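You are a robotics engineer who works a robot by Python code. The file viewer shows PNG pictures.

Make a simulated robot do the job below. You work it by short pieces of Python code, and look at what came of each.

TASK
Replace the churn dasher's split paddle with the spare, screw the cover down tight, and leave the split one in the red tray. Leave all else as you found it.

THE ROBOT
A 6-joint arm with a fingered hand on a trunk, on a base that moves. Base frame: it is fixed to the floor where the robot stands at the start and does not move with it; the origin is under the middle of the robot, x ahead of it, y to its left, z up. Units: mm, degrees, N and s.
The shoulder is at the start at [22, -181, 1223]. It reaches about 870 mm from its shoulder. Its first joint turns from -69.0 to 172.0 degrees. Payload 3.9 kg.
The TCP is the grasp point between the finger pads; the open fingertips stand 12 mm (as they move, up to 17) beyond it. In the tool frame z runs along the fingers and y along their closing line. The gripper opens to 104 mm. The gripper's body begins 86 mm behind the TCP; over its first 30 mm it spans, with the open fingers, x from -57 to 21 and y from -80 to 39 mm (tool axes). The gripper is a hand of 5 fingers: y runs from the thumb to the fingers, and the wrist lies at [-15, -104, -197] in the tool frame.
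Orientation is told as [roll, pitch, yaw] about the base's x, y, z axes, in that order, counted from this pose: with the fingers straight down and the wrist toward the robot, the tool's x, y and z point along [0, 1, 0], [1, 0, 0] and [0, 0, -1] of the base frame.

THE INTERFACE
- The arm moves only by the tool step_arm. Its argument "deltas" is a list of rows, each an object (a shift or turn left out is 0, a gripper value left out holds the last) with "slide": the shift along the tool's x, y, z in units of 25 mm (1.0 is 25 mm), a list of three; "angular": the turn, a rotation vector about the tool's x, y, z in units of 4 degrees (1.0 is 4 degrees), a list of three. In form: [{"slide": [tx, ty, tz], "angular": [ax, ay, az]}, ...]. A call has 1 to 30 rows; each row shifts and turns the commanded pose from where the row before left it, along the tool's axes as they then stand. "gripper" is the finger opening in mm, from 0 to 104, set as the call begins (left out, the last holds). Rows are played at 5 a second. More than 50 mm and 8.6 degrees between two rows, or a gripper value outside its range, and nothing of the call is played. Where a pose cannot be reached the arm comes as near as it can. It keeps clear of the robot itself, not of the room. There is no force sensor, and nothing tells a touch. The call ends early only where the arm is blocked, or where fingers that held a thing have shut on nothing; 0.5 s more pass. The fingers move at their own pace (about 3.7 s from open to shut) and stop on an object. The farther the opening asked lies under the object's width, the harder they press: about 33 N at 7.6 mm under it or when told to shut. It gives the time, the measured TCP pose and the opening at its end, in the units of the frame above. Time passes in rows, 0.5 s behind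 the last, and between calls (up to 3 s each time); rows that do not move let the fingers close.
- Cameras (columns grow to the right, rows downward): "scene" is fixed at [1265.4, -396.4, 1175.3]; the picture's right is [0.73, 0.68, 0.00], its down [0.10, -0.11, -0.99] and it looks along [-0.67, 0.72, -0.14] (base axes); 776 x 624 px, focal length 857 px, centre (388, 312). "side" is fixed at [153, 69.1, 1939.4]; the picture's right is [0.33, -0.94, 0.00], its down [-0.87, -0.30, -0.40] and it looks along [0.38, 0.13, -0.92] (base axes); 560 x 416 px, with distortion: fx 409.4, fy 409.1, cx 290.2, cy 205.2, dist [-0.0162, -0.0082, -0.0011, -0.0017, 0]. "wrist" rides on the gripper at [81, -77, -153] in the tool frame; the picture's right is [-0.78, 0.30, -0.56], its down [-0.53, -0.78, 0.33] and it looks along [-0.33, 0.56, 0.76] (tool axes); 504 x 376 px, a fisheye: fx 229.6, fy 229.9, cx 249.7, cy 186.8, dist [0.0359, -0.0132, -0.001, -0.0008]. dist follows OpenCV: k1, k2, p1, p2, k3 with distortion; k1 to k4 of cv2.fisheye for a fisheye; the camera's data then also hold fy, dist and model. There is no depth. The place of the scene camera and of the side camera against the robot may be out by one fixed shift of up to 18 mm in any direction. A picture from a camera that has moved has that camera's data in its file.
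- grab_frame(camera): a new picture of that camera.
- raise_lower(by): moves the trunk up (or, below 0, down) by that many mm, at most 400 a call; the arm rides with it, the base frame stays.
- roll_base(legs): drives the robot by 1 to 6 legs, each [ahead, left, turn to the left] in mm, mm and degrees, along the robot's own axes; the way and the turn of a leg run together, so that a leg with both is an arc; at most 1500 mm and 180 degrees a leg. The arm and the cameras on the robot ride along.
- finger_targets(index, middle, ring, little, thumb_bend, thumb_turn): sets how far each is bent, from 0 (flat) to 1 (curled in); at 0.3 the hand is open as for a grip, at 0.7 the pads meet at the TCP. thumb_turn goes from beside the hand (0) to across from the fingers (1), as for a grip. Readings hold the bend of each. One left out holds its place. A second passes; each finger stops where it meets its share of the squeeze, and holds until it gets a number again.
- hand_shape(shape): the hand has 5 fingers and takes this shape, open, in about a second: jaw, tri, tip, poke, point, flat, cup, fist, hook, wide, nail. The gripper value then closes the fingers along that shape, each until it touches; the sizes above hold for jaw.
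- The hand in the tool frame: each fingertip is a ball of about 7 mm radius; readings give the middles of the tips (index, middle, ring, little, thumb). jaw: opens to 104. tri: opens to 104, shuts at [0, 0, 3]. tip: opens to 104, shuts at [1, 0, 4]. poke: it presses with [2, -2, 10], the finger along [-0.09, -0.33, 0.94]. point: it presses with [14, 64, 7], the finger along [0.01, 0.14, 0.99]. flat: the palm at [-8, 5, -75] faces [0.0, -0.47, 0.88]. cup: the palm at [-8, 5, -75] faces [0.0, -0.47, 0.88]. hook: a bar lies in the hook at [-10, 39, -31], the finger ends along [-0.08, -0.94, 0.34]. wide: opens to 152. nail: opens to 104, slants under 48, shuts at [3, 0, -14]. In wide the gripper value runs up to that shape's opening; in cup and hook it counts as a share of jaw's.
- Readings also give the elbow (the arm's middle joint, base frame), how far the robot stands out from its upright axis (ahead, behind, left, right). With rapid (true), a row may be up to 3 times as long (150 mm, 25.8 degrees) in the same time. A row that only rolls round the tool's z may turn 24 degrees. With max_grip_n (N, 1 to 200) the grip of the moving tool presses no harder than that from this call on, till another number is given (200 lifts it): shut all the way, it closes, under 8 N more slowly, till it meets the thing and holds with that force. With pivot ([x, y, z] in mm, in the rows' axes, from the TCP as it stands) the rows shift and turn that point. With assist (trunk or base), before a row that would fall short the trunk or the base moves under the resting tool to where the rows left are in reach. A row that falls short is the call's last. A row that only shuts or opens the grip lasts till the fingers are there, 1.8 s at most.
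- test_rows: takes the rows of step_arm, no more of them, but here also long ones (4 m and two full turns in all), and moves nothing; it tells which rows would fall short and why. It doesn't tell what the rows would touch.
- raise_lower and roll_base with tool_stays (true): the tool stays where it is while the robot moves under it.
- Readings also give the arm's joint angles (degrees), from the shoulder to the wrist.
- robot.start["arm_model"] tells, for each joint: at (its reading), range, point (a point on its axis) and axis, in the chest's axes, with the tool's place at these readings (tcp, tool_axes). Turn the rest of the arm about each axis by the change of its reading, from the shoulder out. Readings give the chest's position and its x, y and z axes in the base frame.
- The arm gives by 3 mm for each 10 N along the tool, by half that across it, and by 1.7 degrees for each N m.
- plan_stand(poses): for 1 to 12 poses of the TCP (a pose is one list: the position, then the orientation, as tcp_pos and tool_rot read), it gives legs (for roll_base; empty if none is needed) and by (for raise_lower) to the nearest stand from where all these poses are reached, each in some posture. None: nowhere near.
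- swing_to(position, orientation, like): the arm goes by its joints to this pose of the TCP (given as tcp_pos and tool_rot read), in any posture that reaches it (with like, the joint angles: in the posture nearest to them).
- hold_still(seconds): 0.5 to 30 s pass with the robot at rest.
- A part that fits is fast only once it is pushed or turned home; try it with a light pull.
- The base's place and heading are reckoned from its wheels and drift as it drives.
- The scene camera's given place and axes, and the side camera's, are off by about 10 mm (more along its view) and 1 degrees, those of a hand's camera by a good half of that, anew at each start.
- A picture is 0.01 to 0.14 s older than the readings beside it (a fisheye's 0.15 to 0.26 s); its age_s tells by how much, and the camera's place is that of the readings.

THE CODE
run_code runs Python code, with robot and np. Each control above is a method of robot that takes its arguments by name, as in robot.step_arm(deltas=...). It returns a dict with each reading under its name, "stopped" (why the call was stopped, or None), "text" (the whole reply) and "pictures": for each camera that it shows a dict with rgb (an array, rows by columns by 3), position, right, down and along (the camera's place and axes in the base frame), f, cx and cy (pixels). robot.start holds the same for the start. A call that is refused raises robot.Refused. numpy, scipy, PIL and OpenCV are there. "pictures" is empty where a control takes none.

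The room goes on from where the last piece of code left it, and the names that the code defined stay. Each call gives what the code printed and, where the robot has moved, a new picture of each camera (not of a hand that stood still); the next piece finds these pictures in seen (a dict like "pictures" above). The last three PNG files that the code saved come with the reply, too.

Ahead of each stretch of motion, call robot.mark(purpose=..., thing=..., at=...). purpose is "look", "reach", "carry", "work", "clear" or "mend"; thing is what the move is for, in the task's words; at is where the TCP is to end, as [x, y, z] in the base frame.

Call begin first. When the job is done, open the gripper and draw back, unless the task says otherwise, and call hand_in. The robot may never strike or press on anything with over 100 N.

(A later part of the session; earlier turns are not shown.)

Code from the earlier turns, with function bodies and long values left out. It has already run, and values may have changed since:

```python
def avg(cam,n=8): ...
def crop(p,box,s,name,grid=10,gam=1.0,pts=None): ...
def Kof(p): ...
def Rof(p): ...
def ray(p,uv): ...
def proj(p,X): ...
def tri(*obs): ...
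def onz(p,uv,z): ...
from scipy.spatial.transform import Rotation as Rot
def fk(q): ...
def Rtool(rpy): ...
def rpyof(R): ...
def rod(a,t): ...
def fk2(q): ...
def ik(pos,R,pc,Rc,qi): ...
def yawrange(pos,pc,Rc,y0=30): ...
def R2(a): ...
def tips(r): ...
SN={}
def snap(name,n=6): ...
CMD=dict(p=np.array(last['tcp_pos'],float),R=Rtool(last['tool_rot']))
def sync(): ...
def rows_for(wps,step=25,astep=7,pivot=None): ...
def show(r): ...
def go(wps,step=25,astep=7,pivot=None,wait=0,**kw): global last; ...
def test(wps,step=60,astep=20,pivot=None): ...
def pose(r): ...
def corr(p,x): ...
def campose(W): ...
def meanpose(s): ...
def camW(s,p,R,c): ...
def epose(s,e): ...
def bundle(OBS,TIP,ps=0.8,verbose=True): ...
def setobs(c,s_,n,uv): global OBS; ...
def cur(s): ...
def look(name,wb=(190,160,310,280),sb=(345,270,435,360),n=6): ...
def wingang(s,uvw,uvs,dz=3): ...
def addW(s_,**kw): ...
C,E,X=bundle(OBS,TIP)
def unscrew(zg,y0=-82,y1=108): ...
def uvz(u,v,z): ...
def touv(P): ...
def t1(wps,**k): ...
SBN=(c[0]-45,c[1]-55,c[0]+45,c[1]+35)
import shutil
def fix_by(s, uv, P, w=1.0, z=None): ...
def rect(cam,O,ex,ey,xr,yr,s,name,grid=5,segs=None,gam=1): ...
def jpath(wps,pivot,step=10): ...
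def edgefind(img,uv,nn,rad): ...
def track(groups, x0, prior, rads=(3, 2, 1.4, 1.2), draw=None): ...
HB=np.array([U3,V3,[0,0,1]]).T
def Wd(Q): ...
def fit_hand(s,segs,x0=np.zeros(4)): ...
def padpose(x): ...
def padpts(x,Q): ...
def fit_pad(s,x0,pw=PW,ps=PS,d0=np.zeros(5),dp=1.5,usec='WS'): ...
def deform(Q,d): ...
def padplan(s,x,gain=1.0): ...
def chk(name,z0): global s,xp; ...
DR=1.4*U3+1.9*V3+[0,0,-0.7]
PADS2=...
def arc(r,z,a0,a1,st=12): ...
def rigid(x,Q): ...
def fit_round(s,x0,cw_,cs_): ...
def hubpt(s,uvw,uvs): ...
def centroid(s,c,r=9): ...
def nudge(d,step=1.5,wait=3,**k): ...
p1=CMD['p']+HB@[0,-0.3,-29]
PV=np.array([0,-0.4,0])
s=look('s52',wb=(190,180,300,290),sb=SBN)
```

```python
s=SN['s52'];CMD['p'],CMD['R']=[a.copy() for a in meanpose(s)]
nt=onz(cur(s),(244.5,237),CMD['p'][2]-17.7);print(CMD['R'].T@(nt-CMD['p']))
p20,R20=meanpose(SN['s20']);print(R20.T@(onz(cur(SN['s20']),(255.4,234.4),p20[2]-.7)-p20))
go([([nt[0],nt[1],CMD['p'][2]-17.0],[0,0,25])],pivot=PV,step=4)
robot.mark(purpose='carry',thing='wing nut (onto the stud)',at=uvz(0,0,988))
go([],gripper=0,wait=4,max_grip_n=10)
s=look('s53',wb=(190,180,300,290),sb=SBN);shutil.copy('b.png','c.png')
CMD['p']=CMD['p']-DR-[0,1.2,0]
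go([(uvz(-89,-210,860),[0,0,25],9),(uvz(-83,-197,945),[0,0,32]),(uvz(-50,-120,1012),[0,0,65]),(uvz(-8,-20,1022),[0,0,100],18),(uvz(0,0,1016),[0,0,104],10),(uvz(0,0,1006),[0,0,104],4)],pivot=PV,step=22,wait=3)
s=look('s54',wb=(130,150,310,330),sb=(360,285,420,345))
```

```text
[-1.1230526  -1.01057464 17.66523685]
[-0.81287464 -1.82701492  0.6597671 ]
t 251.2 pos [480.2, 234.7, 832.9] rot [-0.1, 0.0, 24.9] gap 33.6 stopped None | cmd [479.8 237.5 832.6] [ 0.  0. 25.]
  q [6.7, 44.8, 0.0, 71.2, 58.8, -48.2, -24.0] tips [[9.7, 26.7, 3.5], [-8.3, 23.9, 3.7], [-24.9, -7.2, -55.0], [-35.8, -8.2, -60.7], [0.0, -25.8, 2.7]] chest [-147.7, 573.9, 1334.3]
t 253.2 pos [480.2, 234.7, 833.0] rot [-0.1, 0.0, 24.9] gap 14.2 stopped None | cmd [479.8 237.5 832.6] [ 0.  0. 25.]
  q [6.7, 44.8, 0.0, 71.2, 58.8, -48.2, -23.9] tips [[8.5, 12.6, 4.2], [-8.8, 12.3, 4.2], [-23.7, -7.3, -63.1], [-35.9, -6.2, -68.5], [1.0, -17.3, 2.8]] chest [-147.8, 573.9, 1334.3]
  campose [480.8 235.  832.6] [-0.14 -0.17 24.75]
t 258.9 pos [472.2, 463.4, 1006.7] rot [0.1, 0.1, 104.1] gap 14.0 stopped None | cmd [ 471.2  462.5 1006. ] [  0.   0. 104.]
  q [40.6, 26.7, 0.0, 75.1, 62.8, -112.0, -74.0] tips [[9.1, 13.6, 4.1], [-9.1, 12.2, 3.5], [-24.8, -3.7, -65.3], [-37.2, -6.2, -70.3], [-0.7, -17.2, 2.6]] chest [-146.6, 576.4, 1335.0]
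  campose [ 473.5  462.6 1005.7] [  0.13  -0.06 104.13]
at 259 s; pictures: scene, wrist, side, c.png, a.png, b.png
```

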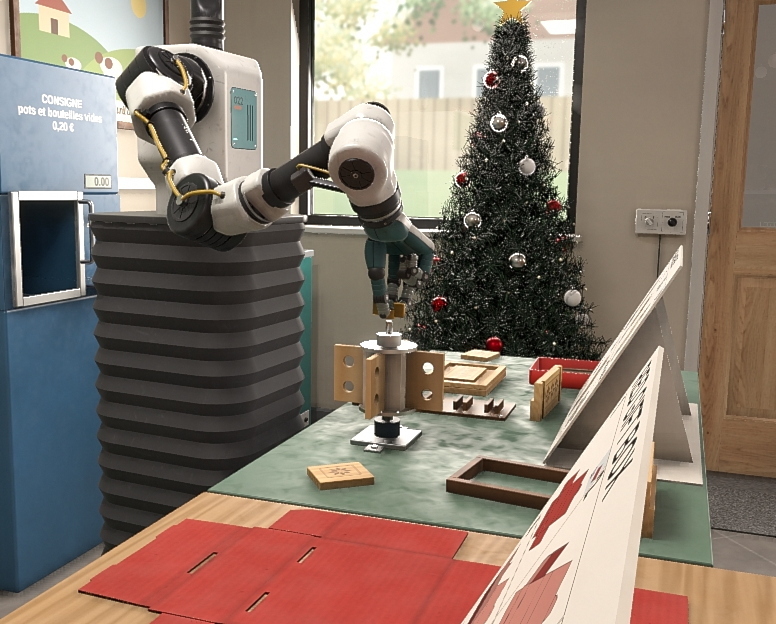

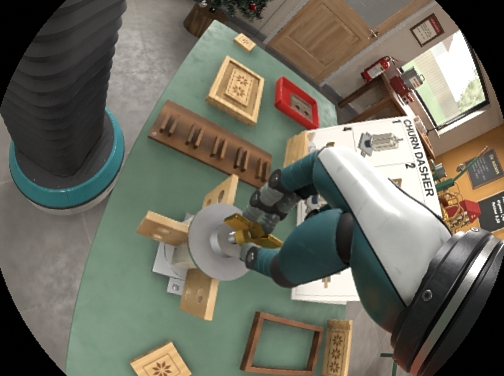

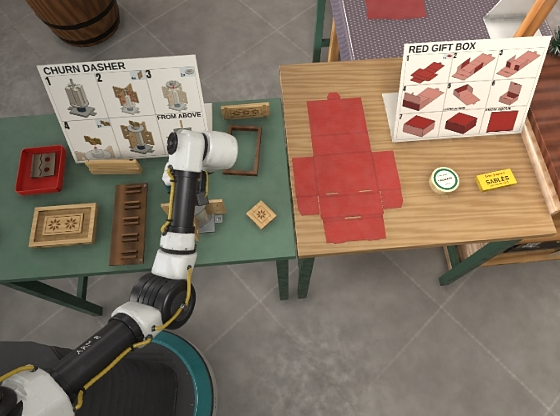

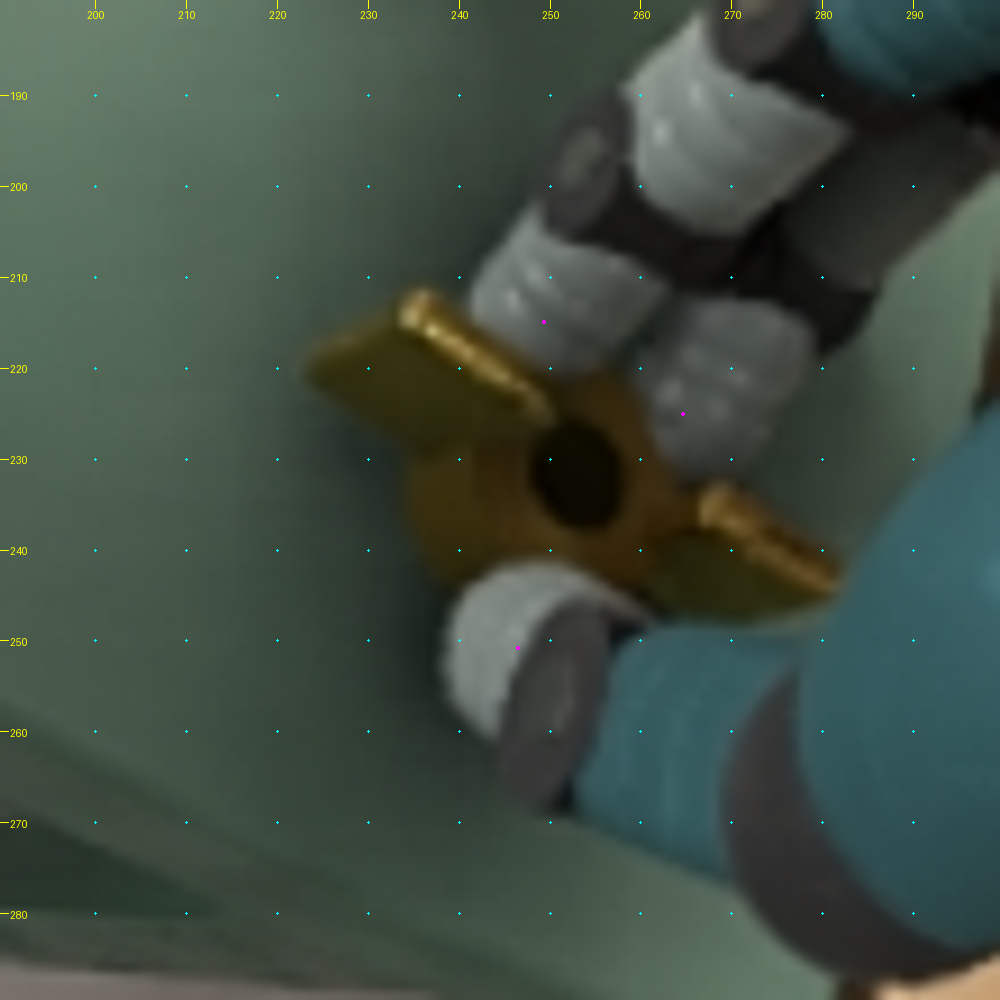

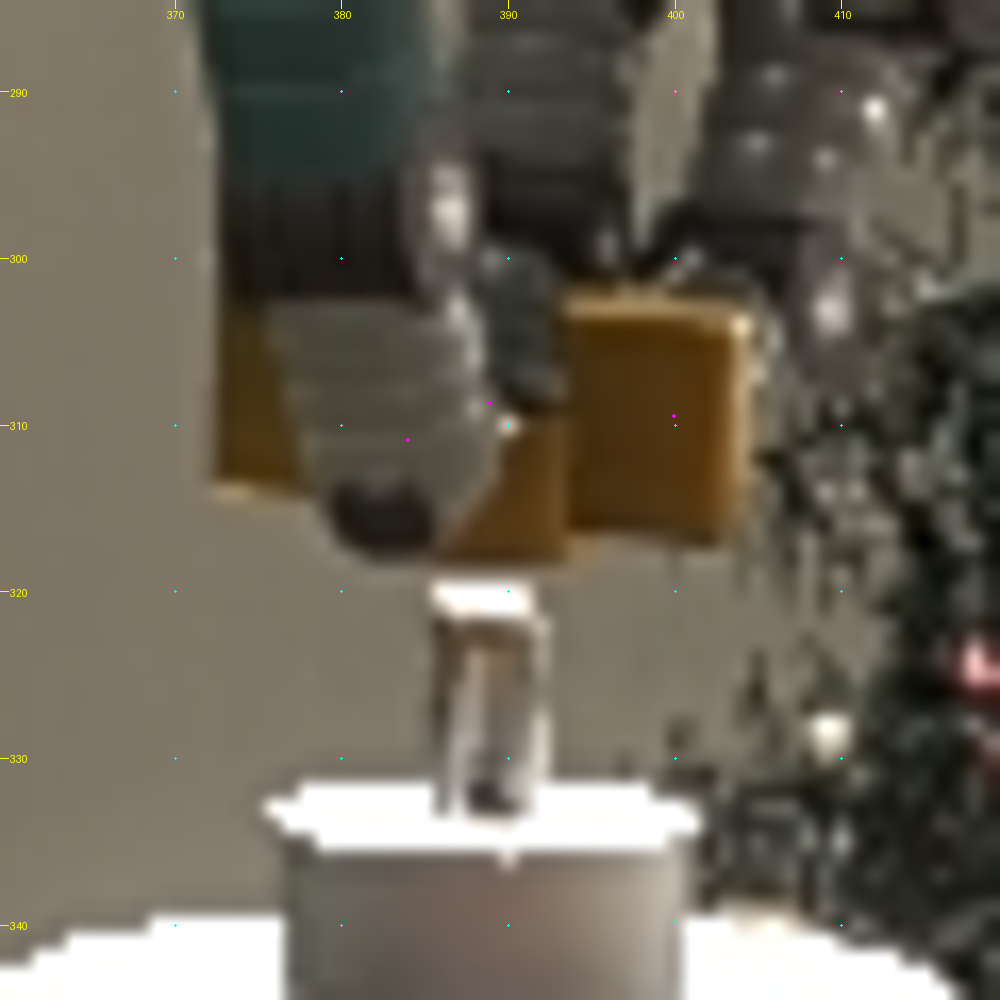

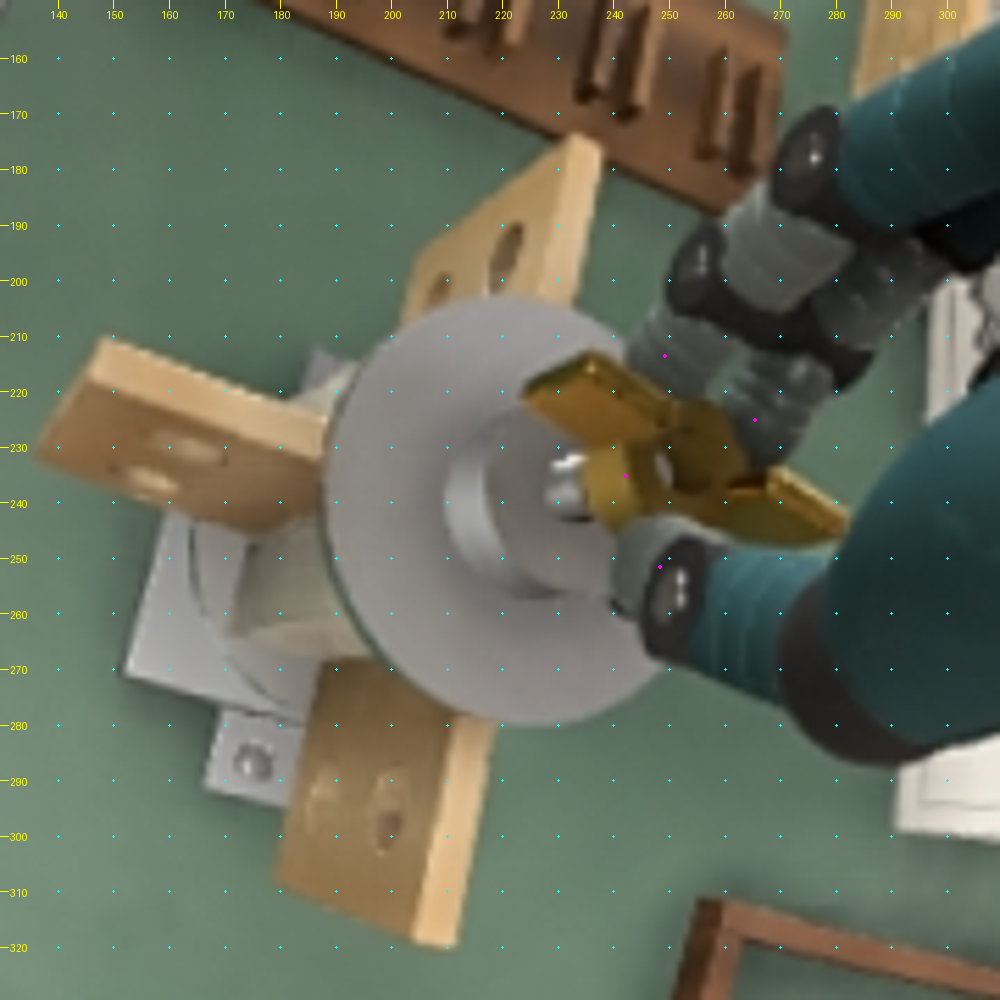

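```python
def rotsegs(segs,deg):
    M=Rot.from_euler('z',deg,degrees=True).as_matrix();return [(M@np.array(a,float),M@np.array(b,float)) for a,b in segs]
P90=rotsegs([((3.9,47,0),(3.9,76,0)),((-76,-3.9,0),(-48,-3.9,0)),((-79.6,3.9,-5),(-79.6,3.9,-75)),((-76,3.9,-80),(-45,3.9,-80)),((-3.9,76,-80),(-3.9,45,-80)),((79.6,3.9,-60),(79.6,3.9,-10)),((-79.6,-3,0),(-79.6,3,0)),((45,-3.9,0),(70,-3.9,0)),((-3.9,47,0),(-3.9,76,0)),((-76,3.9,0),(-48,3.9,0))],90)
for k,h0,hw,zt_ in[('s17',[0,0,0,0],(256,234),989.9),('s18',[0,0,0,0],(256.3,234),1020.7),('s54',[-1.2,-1.5,.5,0],(253.3,231.9),1004.9)]:
    s=SN[k];uh=fit_hand(s,P90,x0=h0);print(k,touv(s['tp'][0]),'hole',touv(onz(camW(s,*s['tp'],C[0]),hw,zt_)))
crop(SN['s54']['W'],(215,200,290,265),14,'b.png',grid=5,gam=.7,pts=[(253.3,231.9)]);crop(SN['s17']['W'],(215,200,290,265),14,'a.png',grid=5,gam=.7,pts=[(256,234)])
```

```text
seg res [-0.13, 0.04, 0.15, -0.19, -0.13, -0.04, -0.08, 0.15, -0.06, 0.05]
hand corr (u,v,z,yaw) [-1.01  0.42 -0.41 -0.04]
s17 [ -0.8   0.9 990.9] hole [  0.4  -0.4 989.9]
   seg res [-0.08, 0.04, 0.05, -0.14, -0.16, -0.13, -0.22, 0.16, 0.01, 0.04]
hand corr (u,v,z,yaw) [-2.22 -0.39  0.68  0.21]
s18 [  -1.    -0.2 1021.3] hole [   0.3   -1.7 1020.7]
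   seg res [-0.13, 0.01, 0.01, -0.1, -0.3, -0.15, 0.05, 0.24, -0.01, 0.02]
hand corr (u,v,z,yaw) [-1.32 -1.12  0.77  0.08]
s54 [   0.4   -0.9 1007. ] hole [  -0.6   -0.9 1004.9]
at 259 s; pictures: b.png, a.png
```

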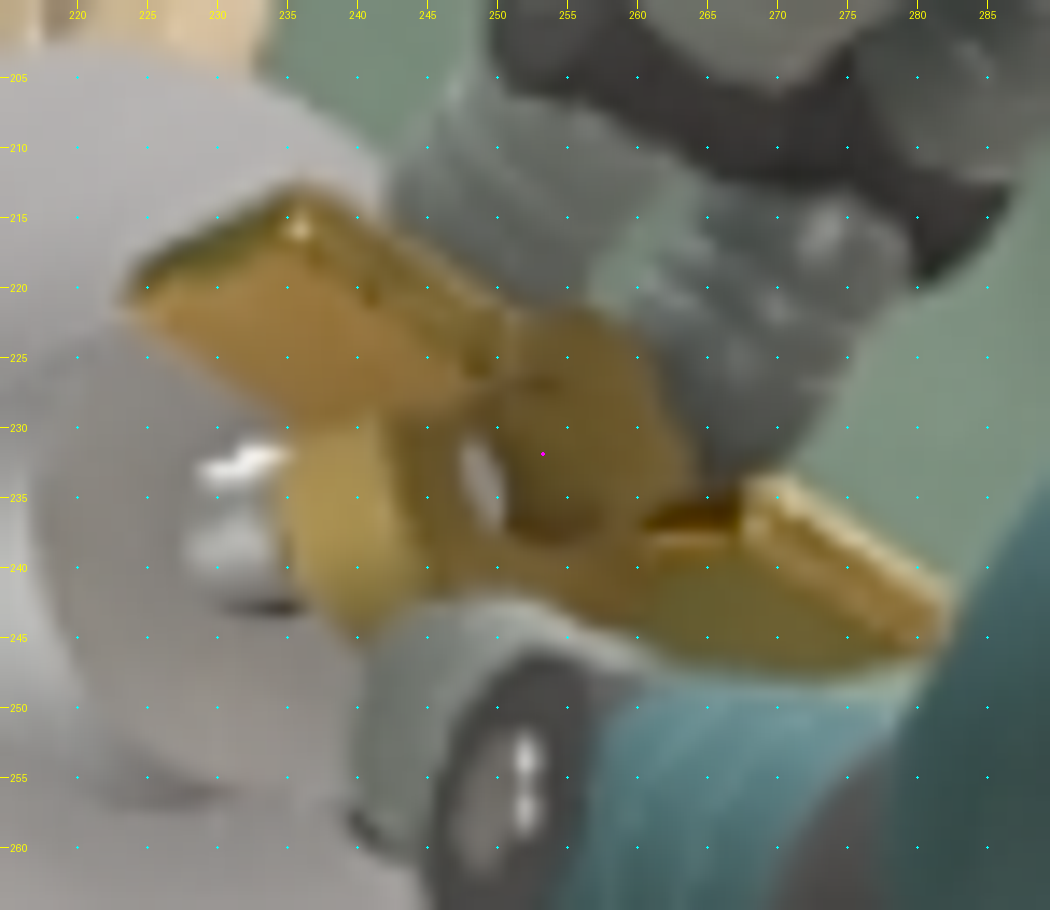

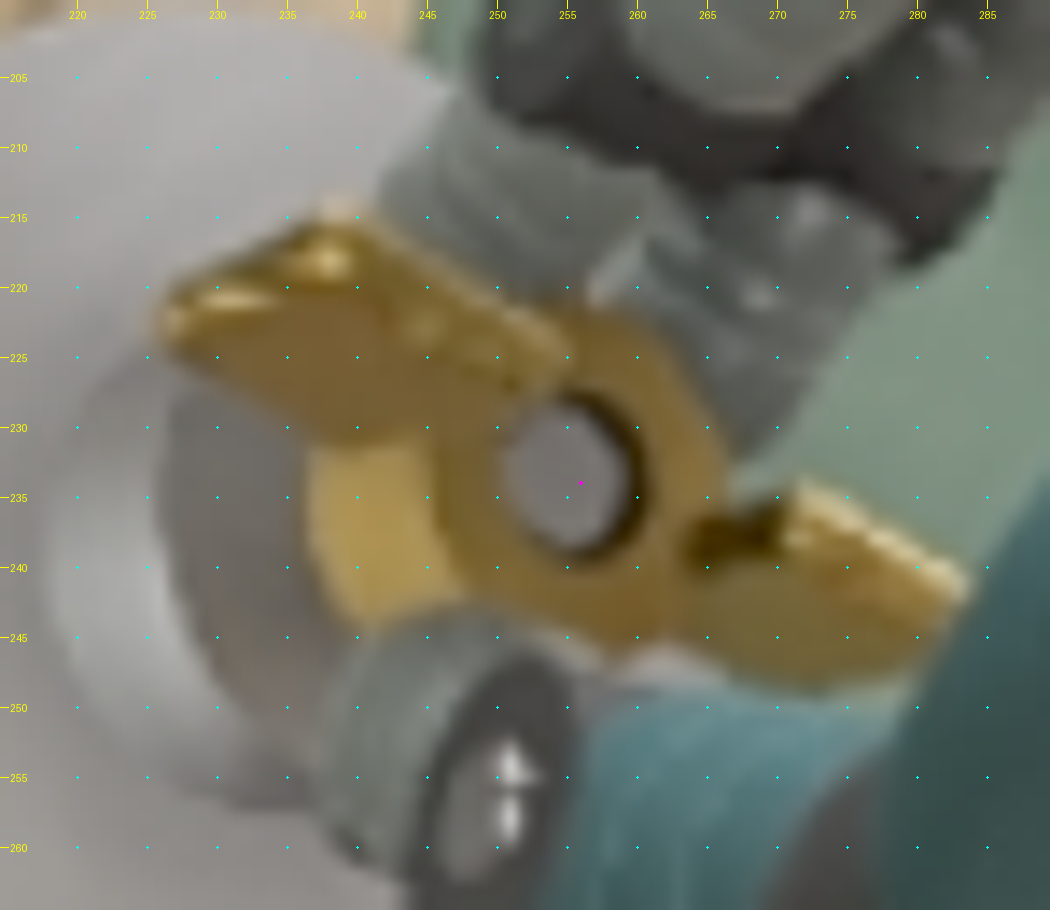

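```python
nudge([0.55,0.8,-3],step=1.6)
s=look('s55',wb=(215,200,290,265),sb=(360,285,420,345));fit_hand(s,P90,x0=[-1.2,-1.5,.5,0]);print(touv(s['tp'][0]),'hole',touv(onz(camW(s,*s['tp'],C[0]),(253,232.5),s['tp'][0][2]-1.8)))
s=SN['s17'];print(touv(onz(camW(s,*s['tp'],C[0]),(255.7,233.8),989.9)),touv(onz(camW(s,*s['tp'],C[0]),(254.8,233.5),988.3)))
```

```text
t 260.0 pos [472.1, 464.9, 1004.2] rot [0.1, 0.1, 104.1] gap 14.0 stopped None | cmd [ 471.4  463.4 1003. ] [  0.   0. 104.]
  q [40.3, 26.5, 0.0, 75.0, 62.6, -111.7, -74.2] tips [[9.1, 13.6, 4.1], [-9.1, 12.2, 3.5], [-24.8, -3.7, -65.3], [-37.2, -6.2, -70.3], [-0.7, -17.2, 2.6]] chest [-146.6, 576.5, 1335.0]
  campose [ 472.6  465.4 1004.5] [  0.01  -0.13 104.09]
   seg res [-0.12, 0.02, 0.14, -0.11, -0.31, -0.09, 0.24, 0.17, -0.08, 0.01]
hand corr (u,v,z,yaw) [-2.05 -2.47  0.    0.11]
[   0.2   -0.1 1004.3] hole [  -1.2   -0.8 1002.5]
[  0.1  -0.4 989.9] [  0.2   0.4 988.3]
at 260 s; pictures: scene, wrist, side, a.png, b.png
```

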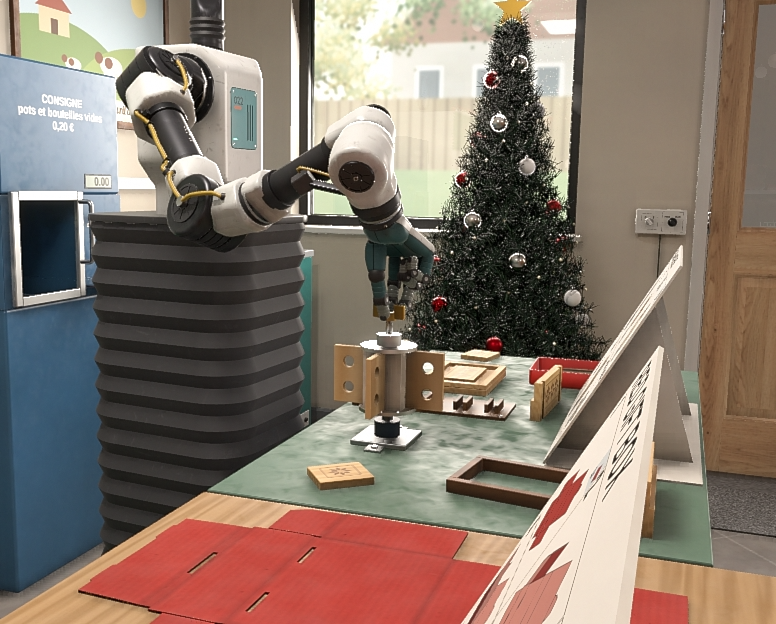

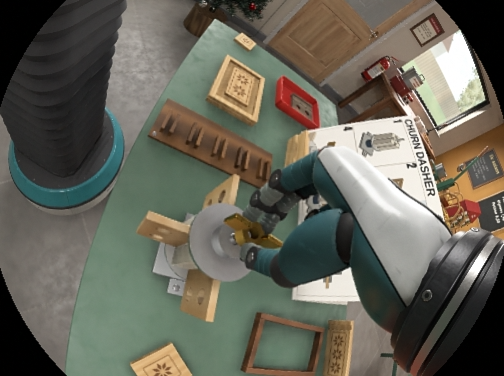

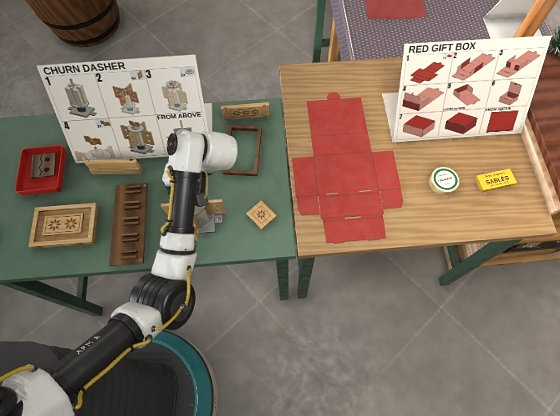

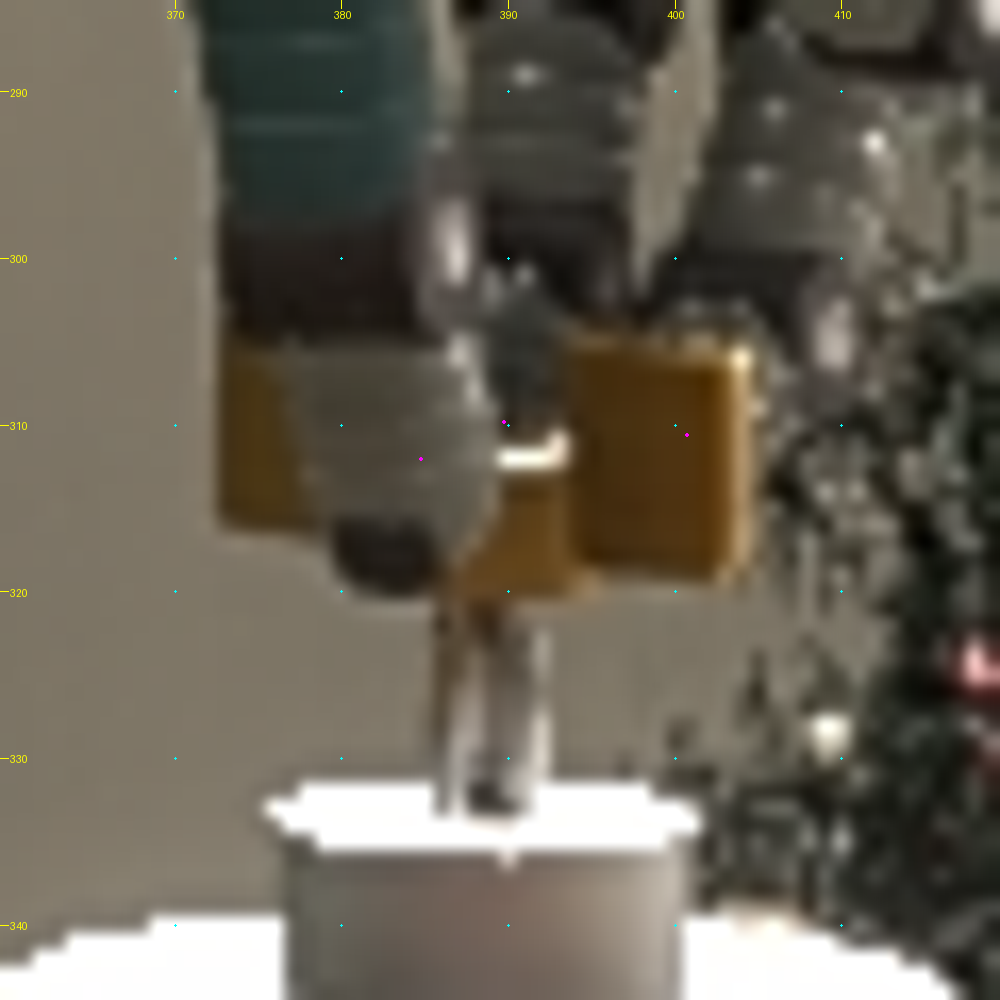

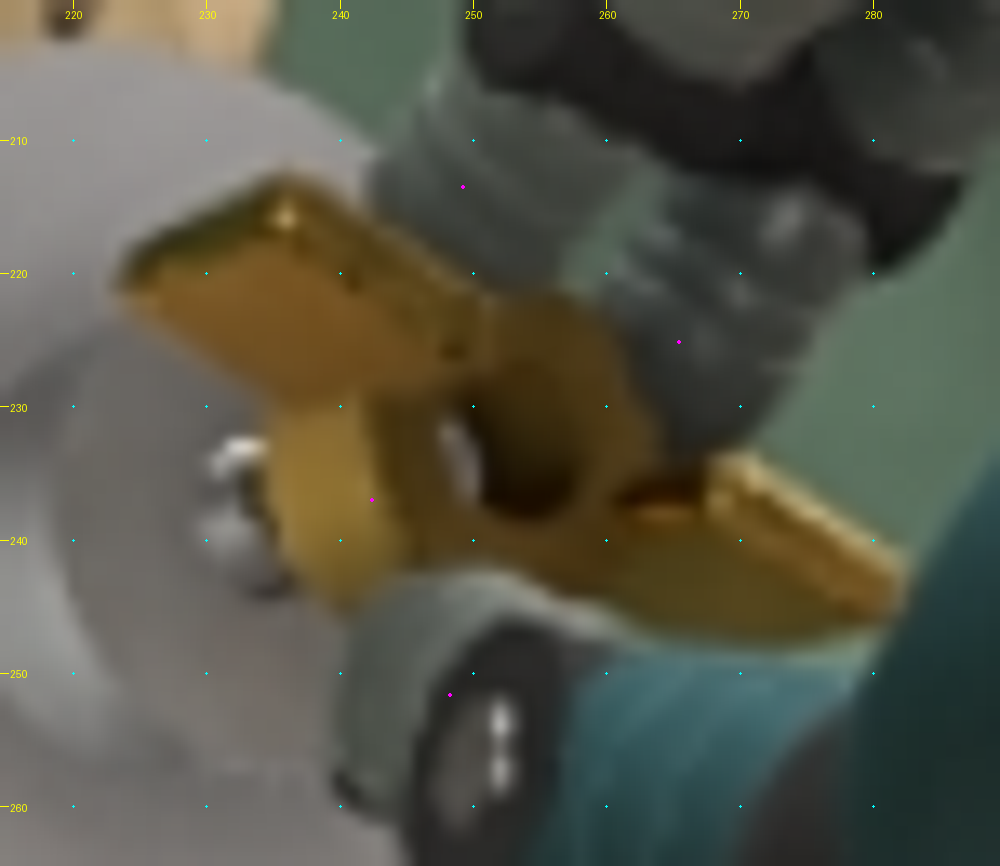

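```python
robot.mark(purpose='work',thing='wing nut (set on the stud)',at=uvz(0,0,989))
p1=CMD['p']+HB@[0.45,0.1,-0.7]
go([(p1,CMD['R'],2),(p1+[0,0,-5.5],CMD['R'],1.1)],wait=2)
s=look('s56',wb=(215,200,290,265),sb=(360,285,420,345));fit_hand(s,P90,x0=[-1.2,-1.5,.5,0]);print(touv(s['tp'][0]),'hole',touv(onz(camW(s,*s['tp'],C[0]),(253,232.5),s['tp'][0][2]-2.2)))
```

```text
t 261.7 pos [472.9, 463.9, 997.9] rot [0.1, 0.0, 104.1] gap 13.3 stopped None | cmd [471.8 463.7 996.8] [  0.   0. 104.]
  q [40.4, 26.1, 0.0, 73.7, 61.8, -111.0, -75.3] tips [[9.1, 13.6, 4.1], [-9.1, 12.2, 3.5], [-24.8, -3.7, -65.3], [-37.2, -6.2, -70.3], [-0.1, -17.0, 3.0]] chest [-146.9, 576.9, 1335.0]
  campose [473.6 465.6 995.8] [  0.17  -0.1  104.2 ]
   seg res [-0.11, 0.01, -0.0, -0.08, -0.28, -0.21, 0.05, 0.26, -0.02, 0.01]
hand corr (u,v,z,yaw) [-0.97 -1.67  0.73  0.06]
[  1.9  -0.1 997.6] hole [  0.8  -0.6 995.4]
at 262 s; pictures: scene, wrist, side, a.png, b.png
```

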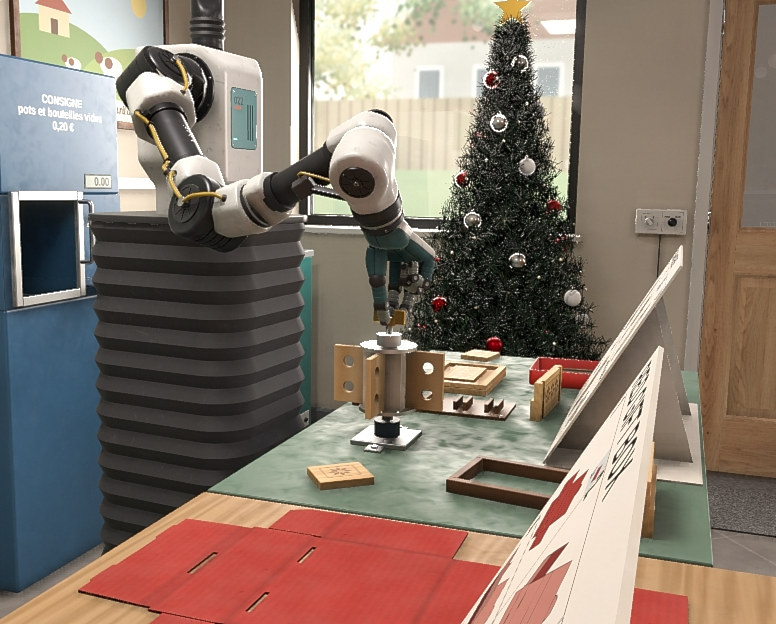

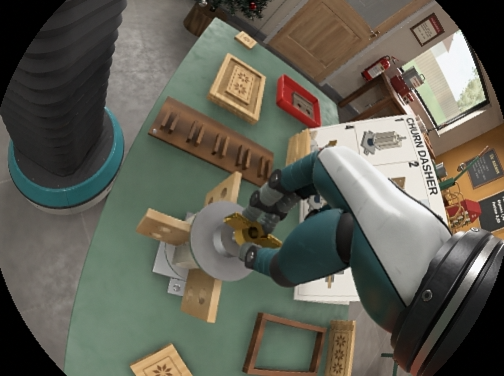

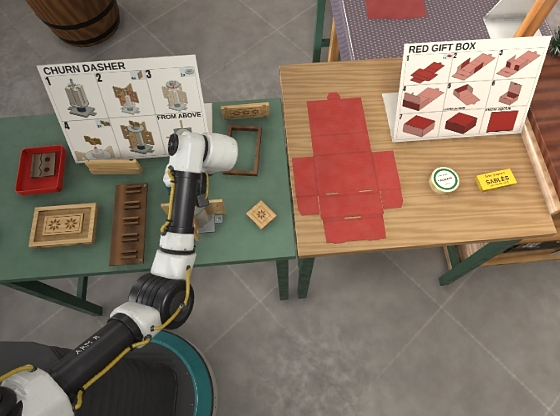

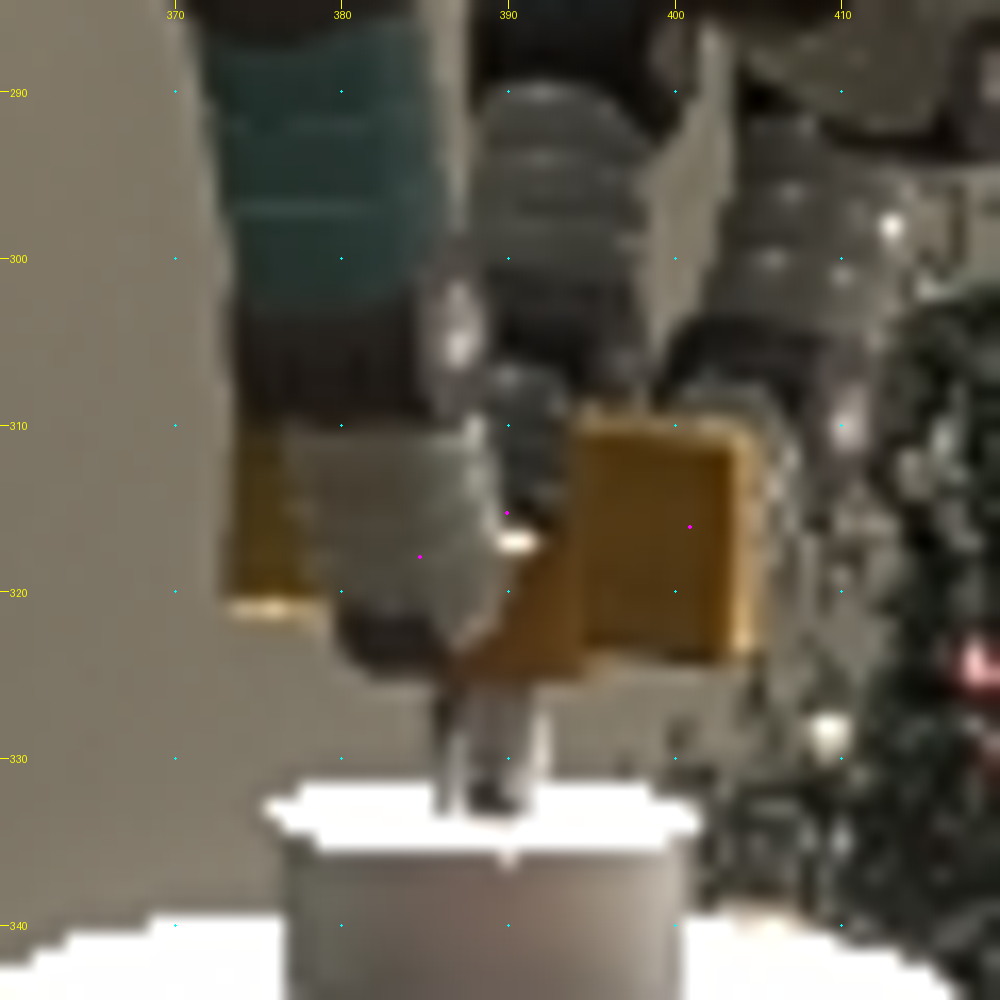

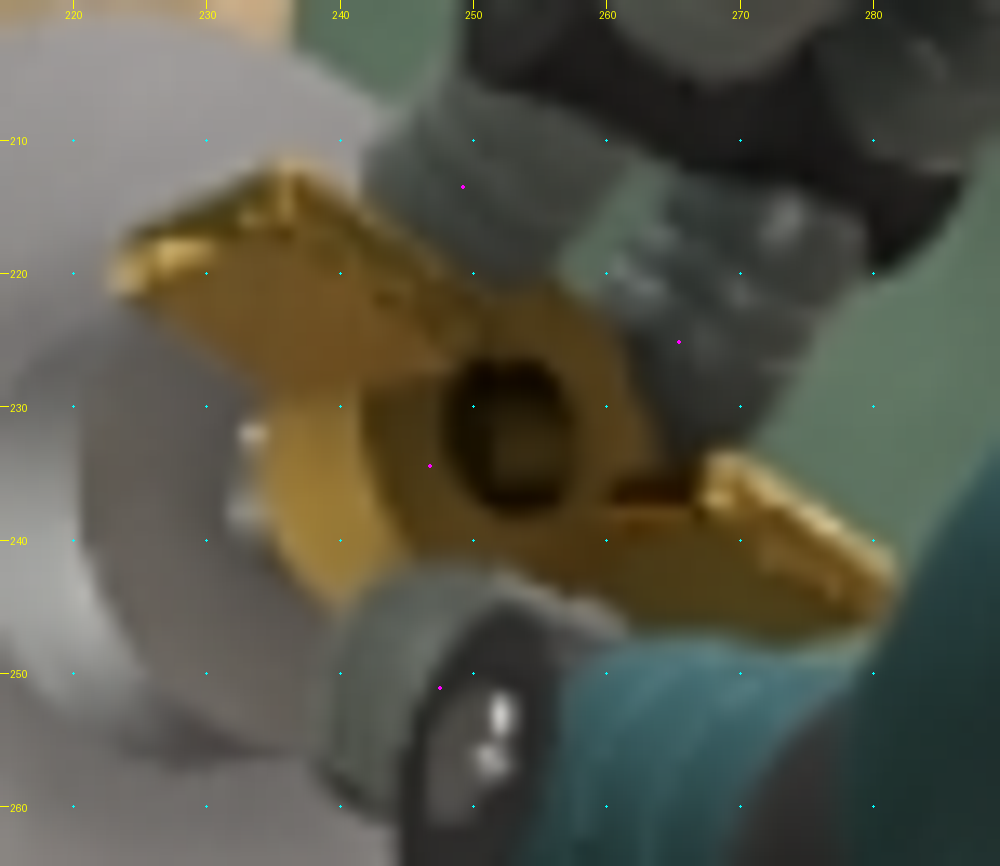

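```python
s=look('s57',wb=(190,170,310,290), sb=(355,290,425,360))
print(touv(meanpose(s)[0]-DR), touv(CMD['p']))
from PIL import Image
Image.fromarray(np.clip(s['S']['rgb'],0,255).astype(np.uint8)).save('c.png')
```

```text
  campose [473.6 465.6 995.8] [  0.17  -0.1  104.2 ]
[  1.5  -0.3 997.5] [  1.1   1.3 996.8]
at 262 s; pictures: a.png, b.png, c.png
```

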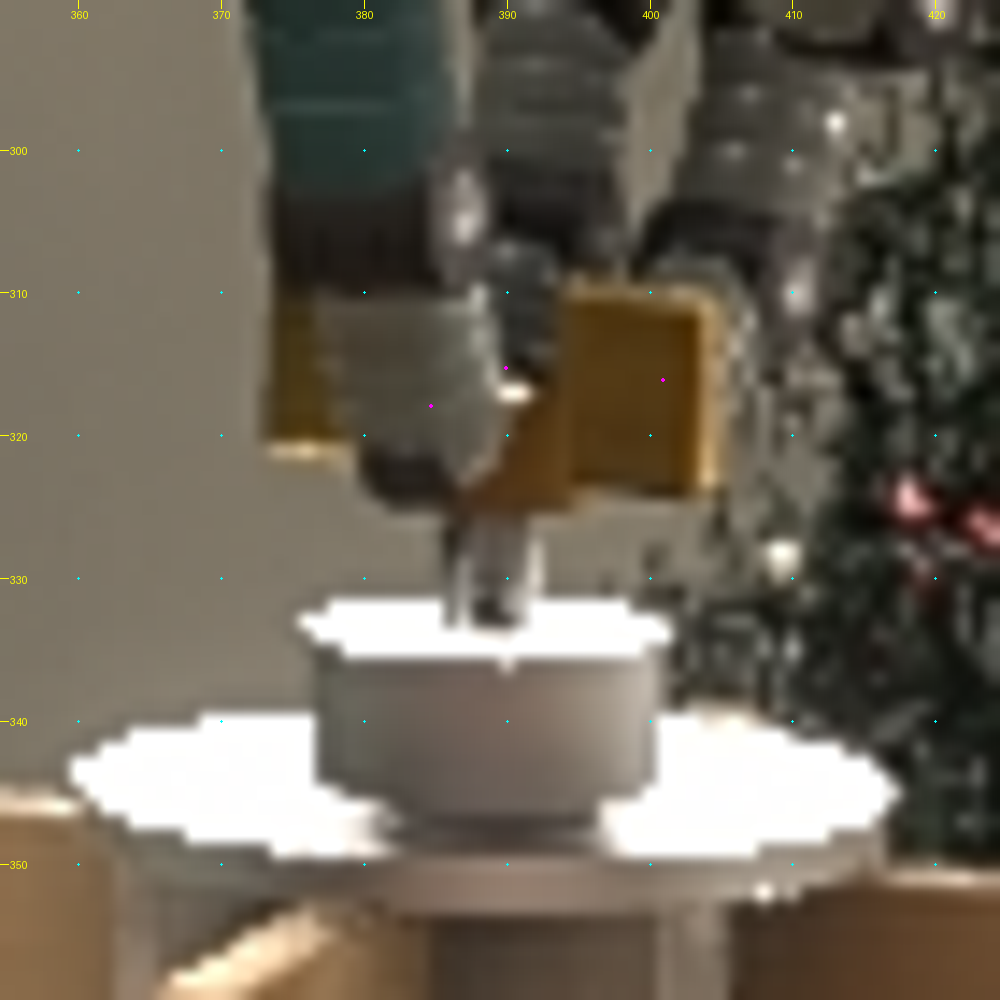

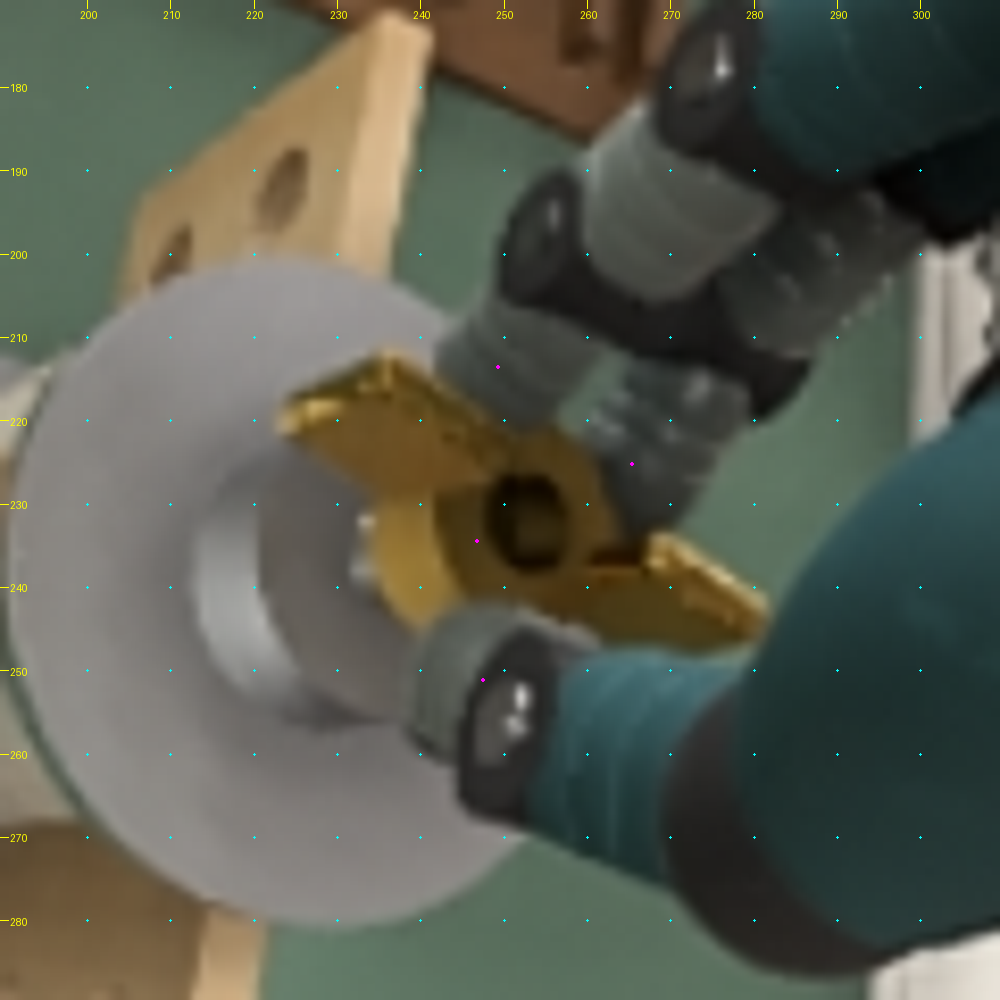

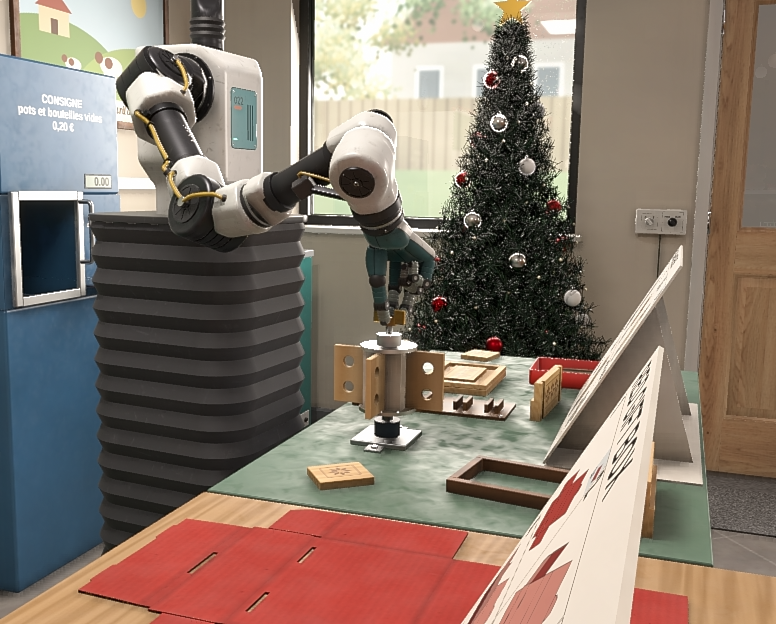

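```python
robot.mark(purpose='carry',thing='wing nut (down the stud to the thread)',at=uvz(1.2,0,989))
nudge([-0.7,0,-8.0],step=2.0,wait=2)
s=look('s58',wb=(190,170,310,290), sb=(355,290,425,360))
print(touv(meanpose(s)[0]-DR), touv(CMD['p']))
fit_hand(s,P90,x0=[-1.2,-1.5,.5,0]);print(touv(s['tp'][0]))
```

```text
t 263.6 pos [473.0, 465.3, 989.3] rot [0.1, 0.0, 104.1] gap 13.3 stopped None | cmd [471.1 463.4 988.8] [  0.   0. 104.]
  q [39.9, 26.0, 0.0, 73.2, 61.5, -110.3, -76.1] tips [[9.1, 13.6, 4.1], [-9.1, 10.7, 4.1], [-24.8, -3.7, -65.3], [-37.2, -6.2, -70.3], [0.5, -16.1, 2.6]] chest [-146.2, 577.0, 1335.1]
  campose [473.7 465.6 989. ] [  0.11  -0.13 103.99]
[  1.9   0.3 989.9] [  0.4   1.3 988.8]
   seg res [-0.06, -0.07, -0.02, 0.29, -0.24, -0.18, -0.05, 0.22, -0.06, -0.0]
hand corr (u,v,z,yaw) [-1.83 -2.    0.76  0.11]
[  1.4   0.2 989.9]
at 264 s; pictures: scene, wrist, side, a.png, b.png
```

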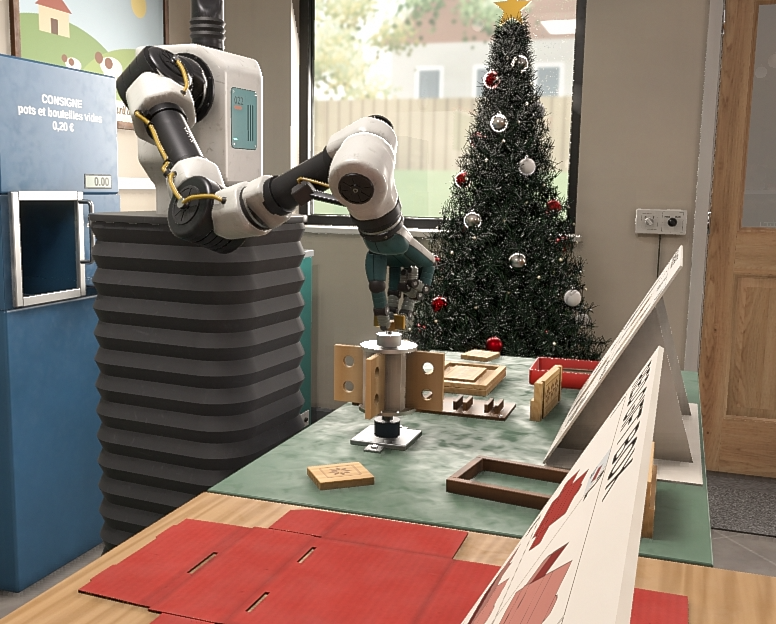

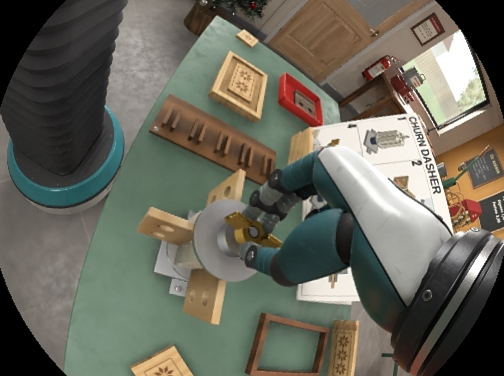

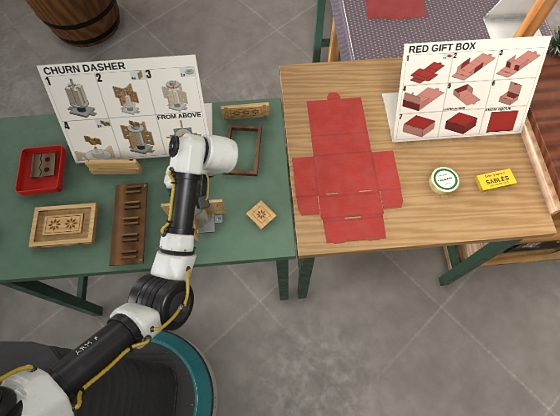

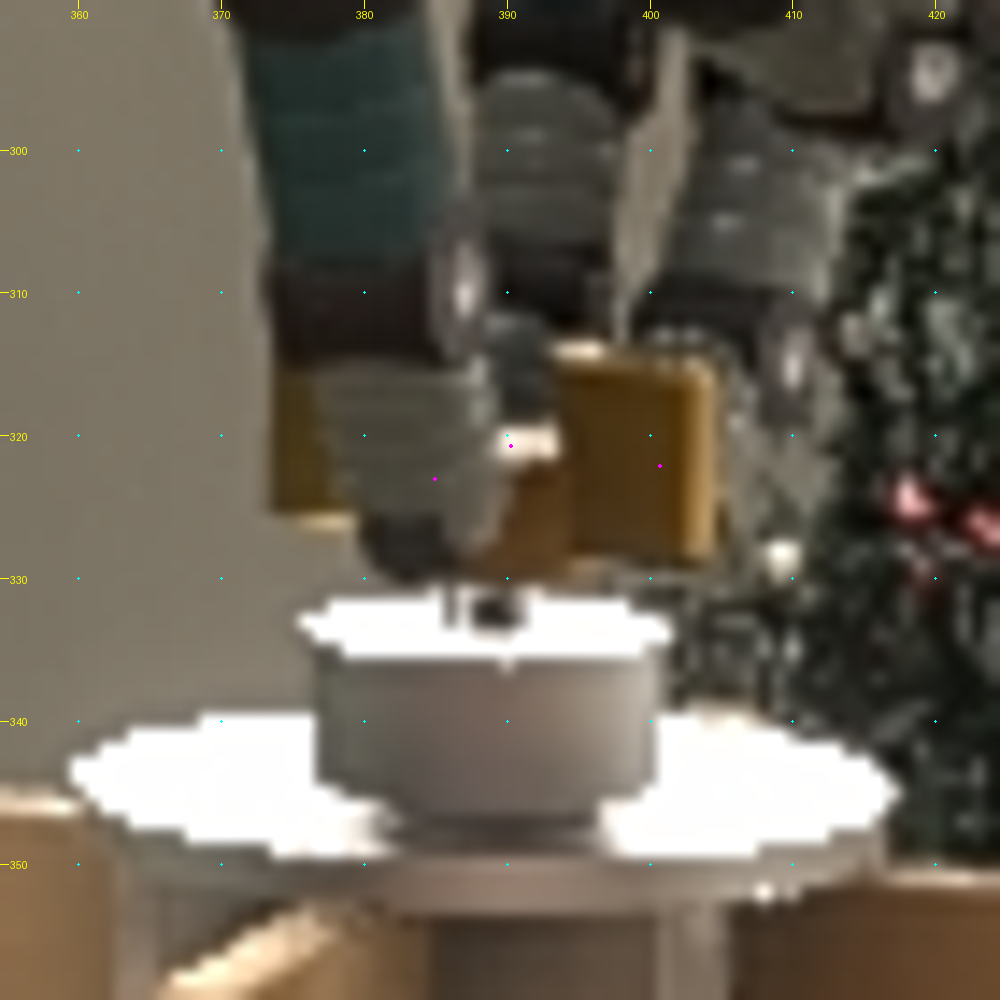

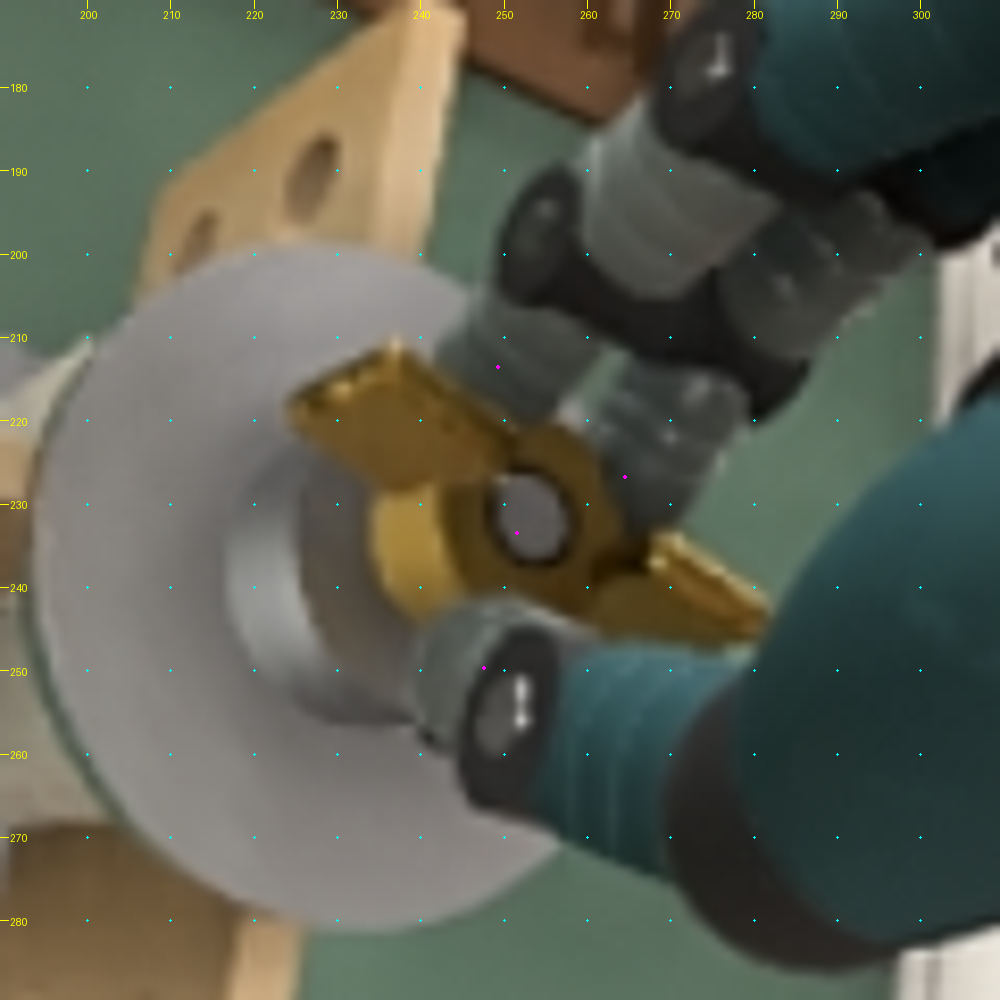

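```python
pv=np.array([1.2,-.5,0]);A=CMD['p']+CMD['R']@pv
w=[(A+[0,0,-1.2],[0,0,96]),(A+[0,0,-1.6],[0,0,8]),(A+[0,0,-2.0],[0,0,-80])]
test(w,pivot=pv)
```

```text
11 every row is in reach
fingertips at the last pose, as now bent (base frame): [[481.0, 452.0, 983.0], [463.0, 451.0, 983.0], [444.0, 463.0, 1053.0], [432.0, 463.0, 1057.0], [467.0, 479.0, 984.0]]
at 264 s; pictures: scene, wrist, side
```

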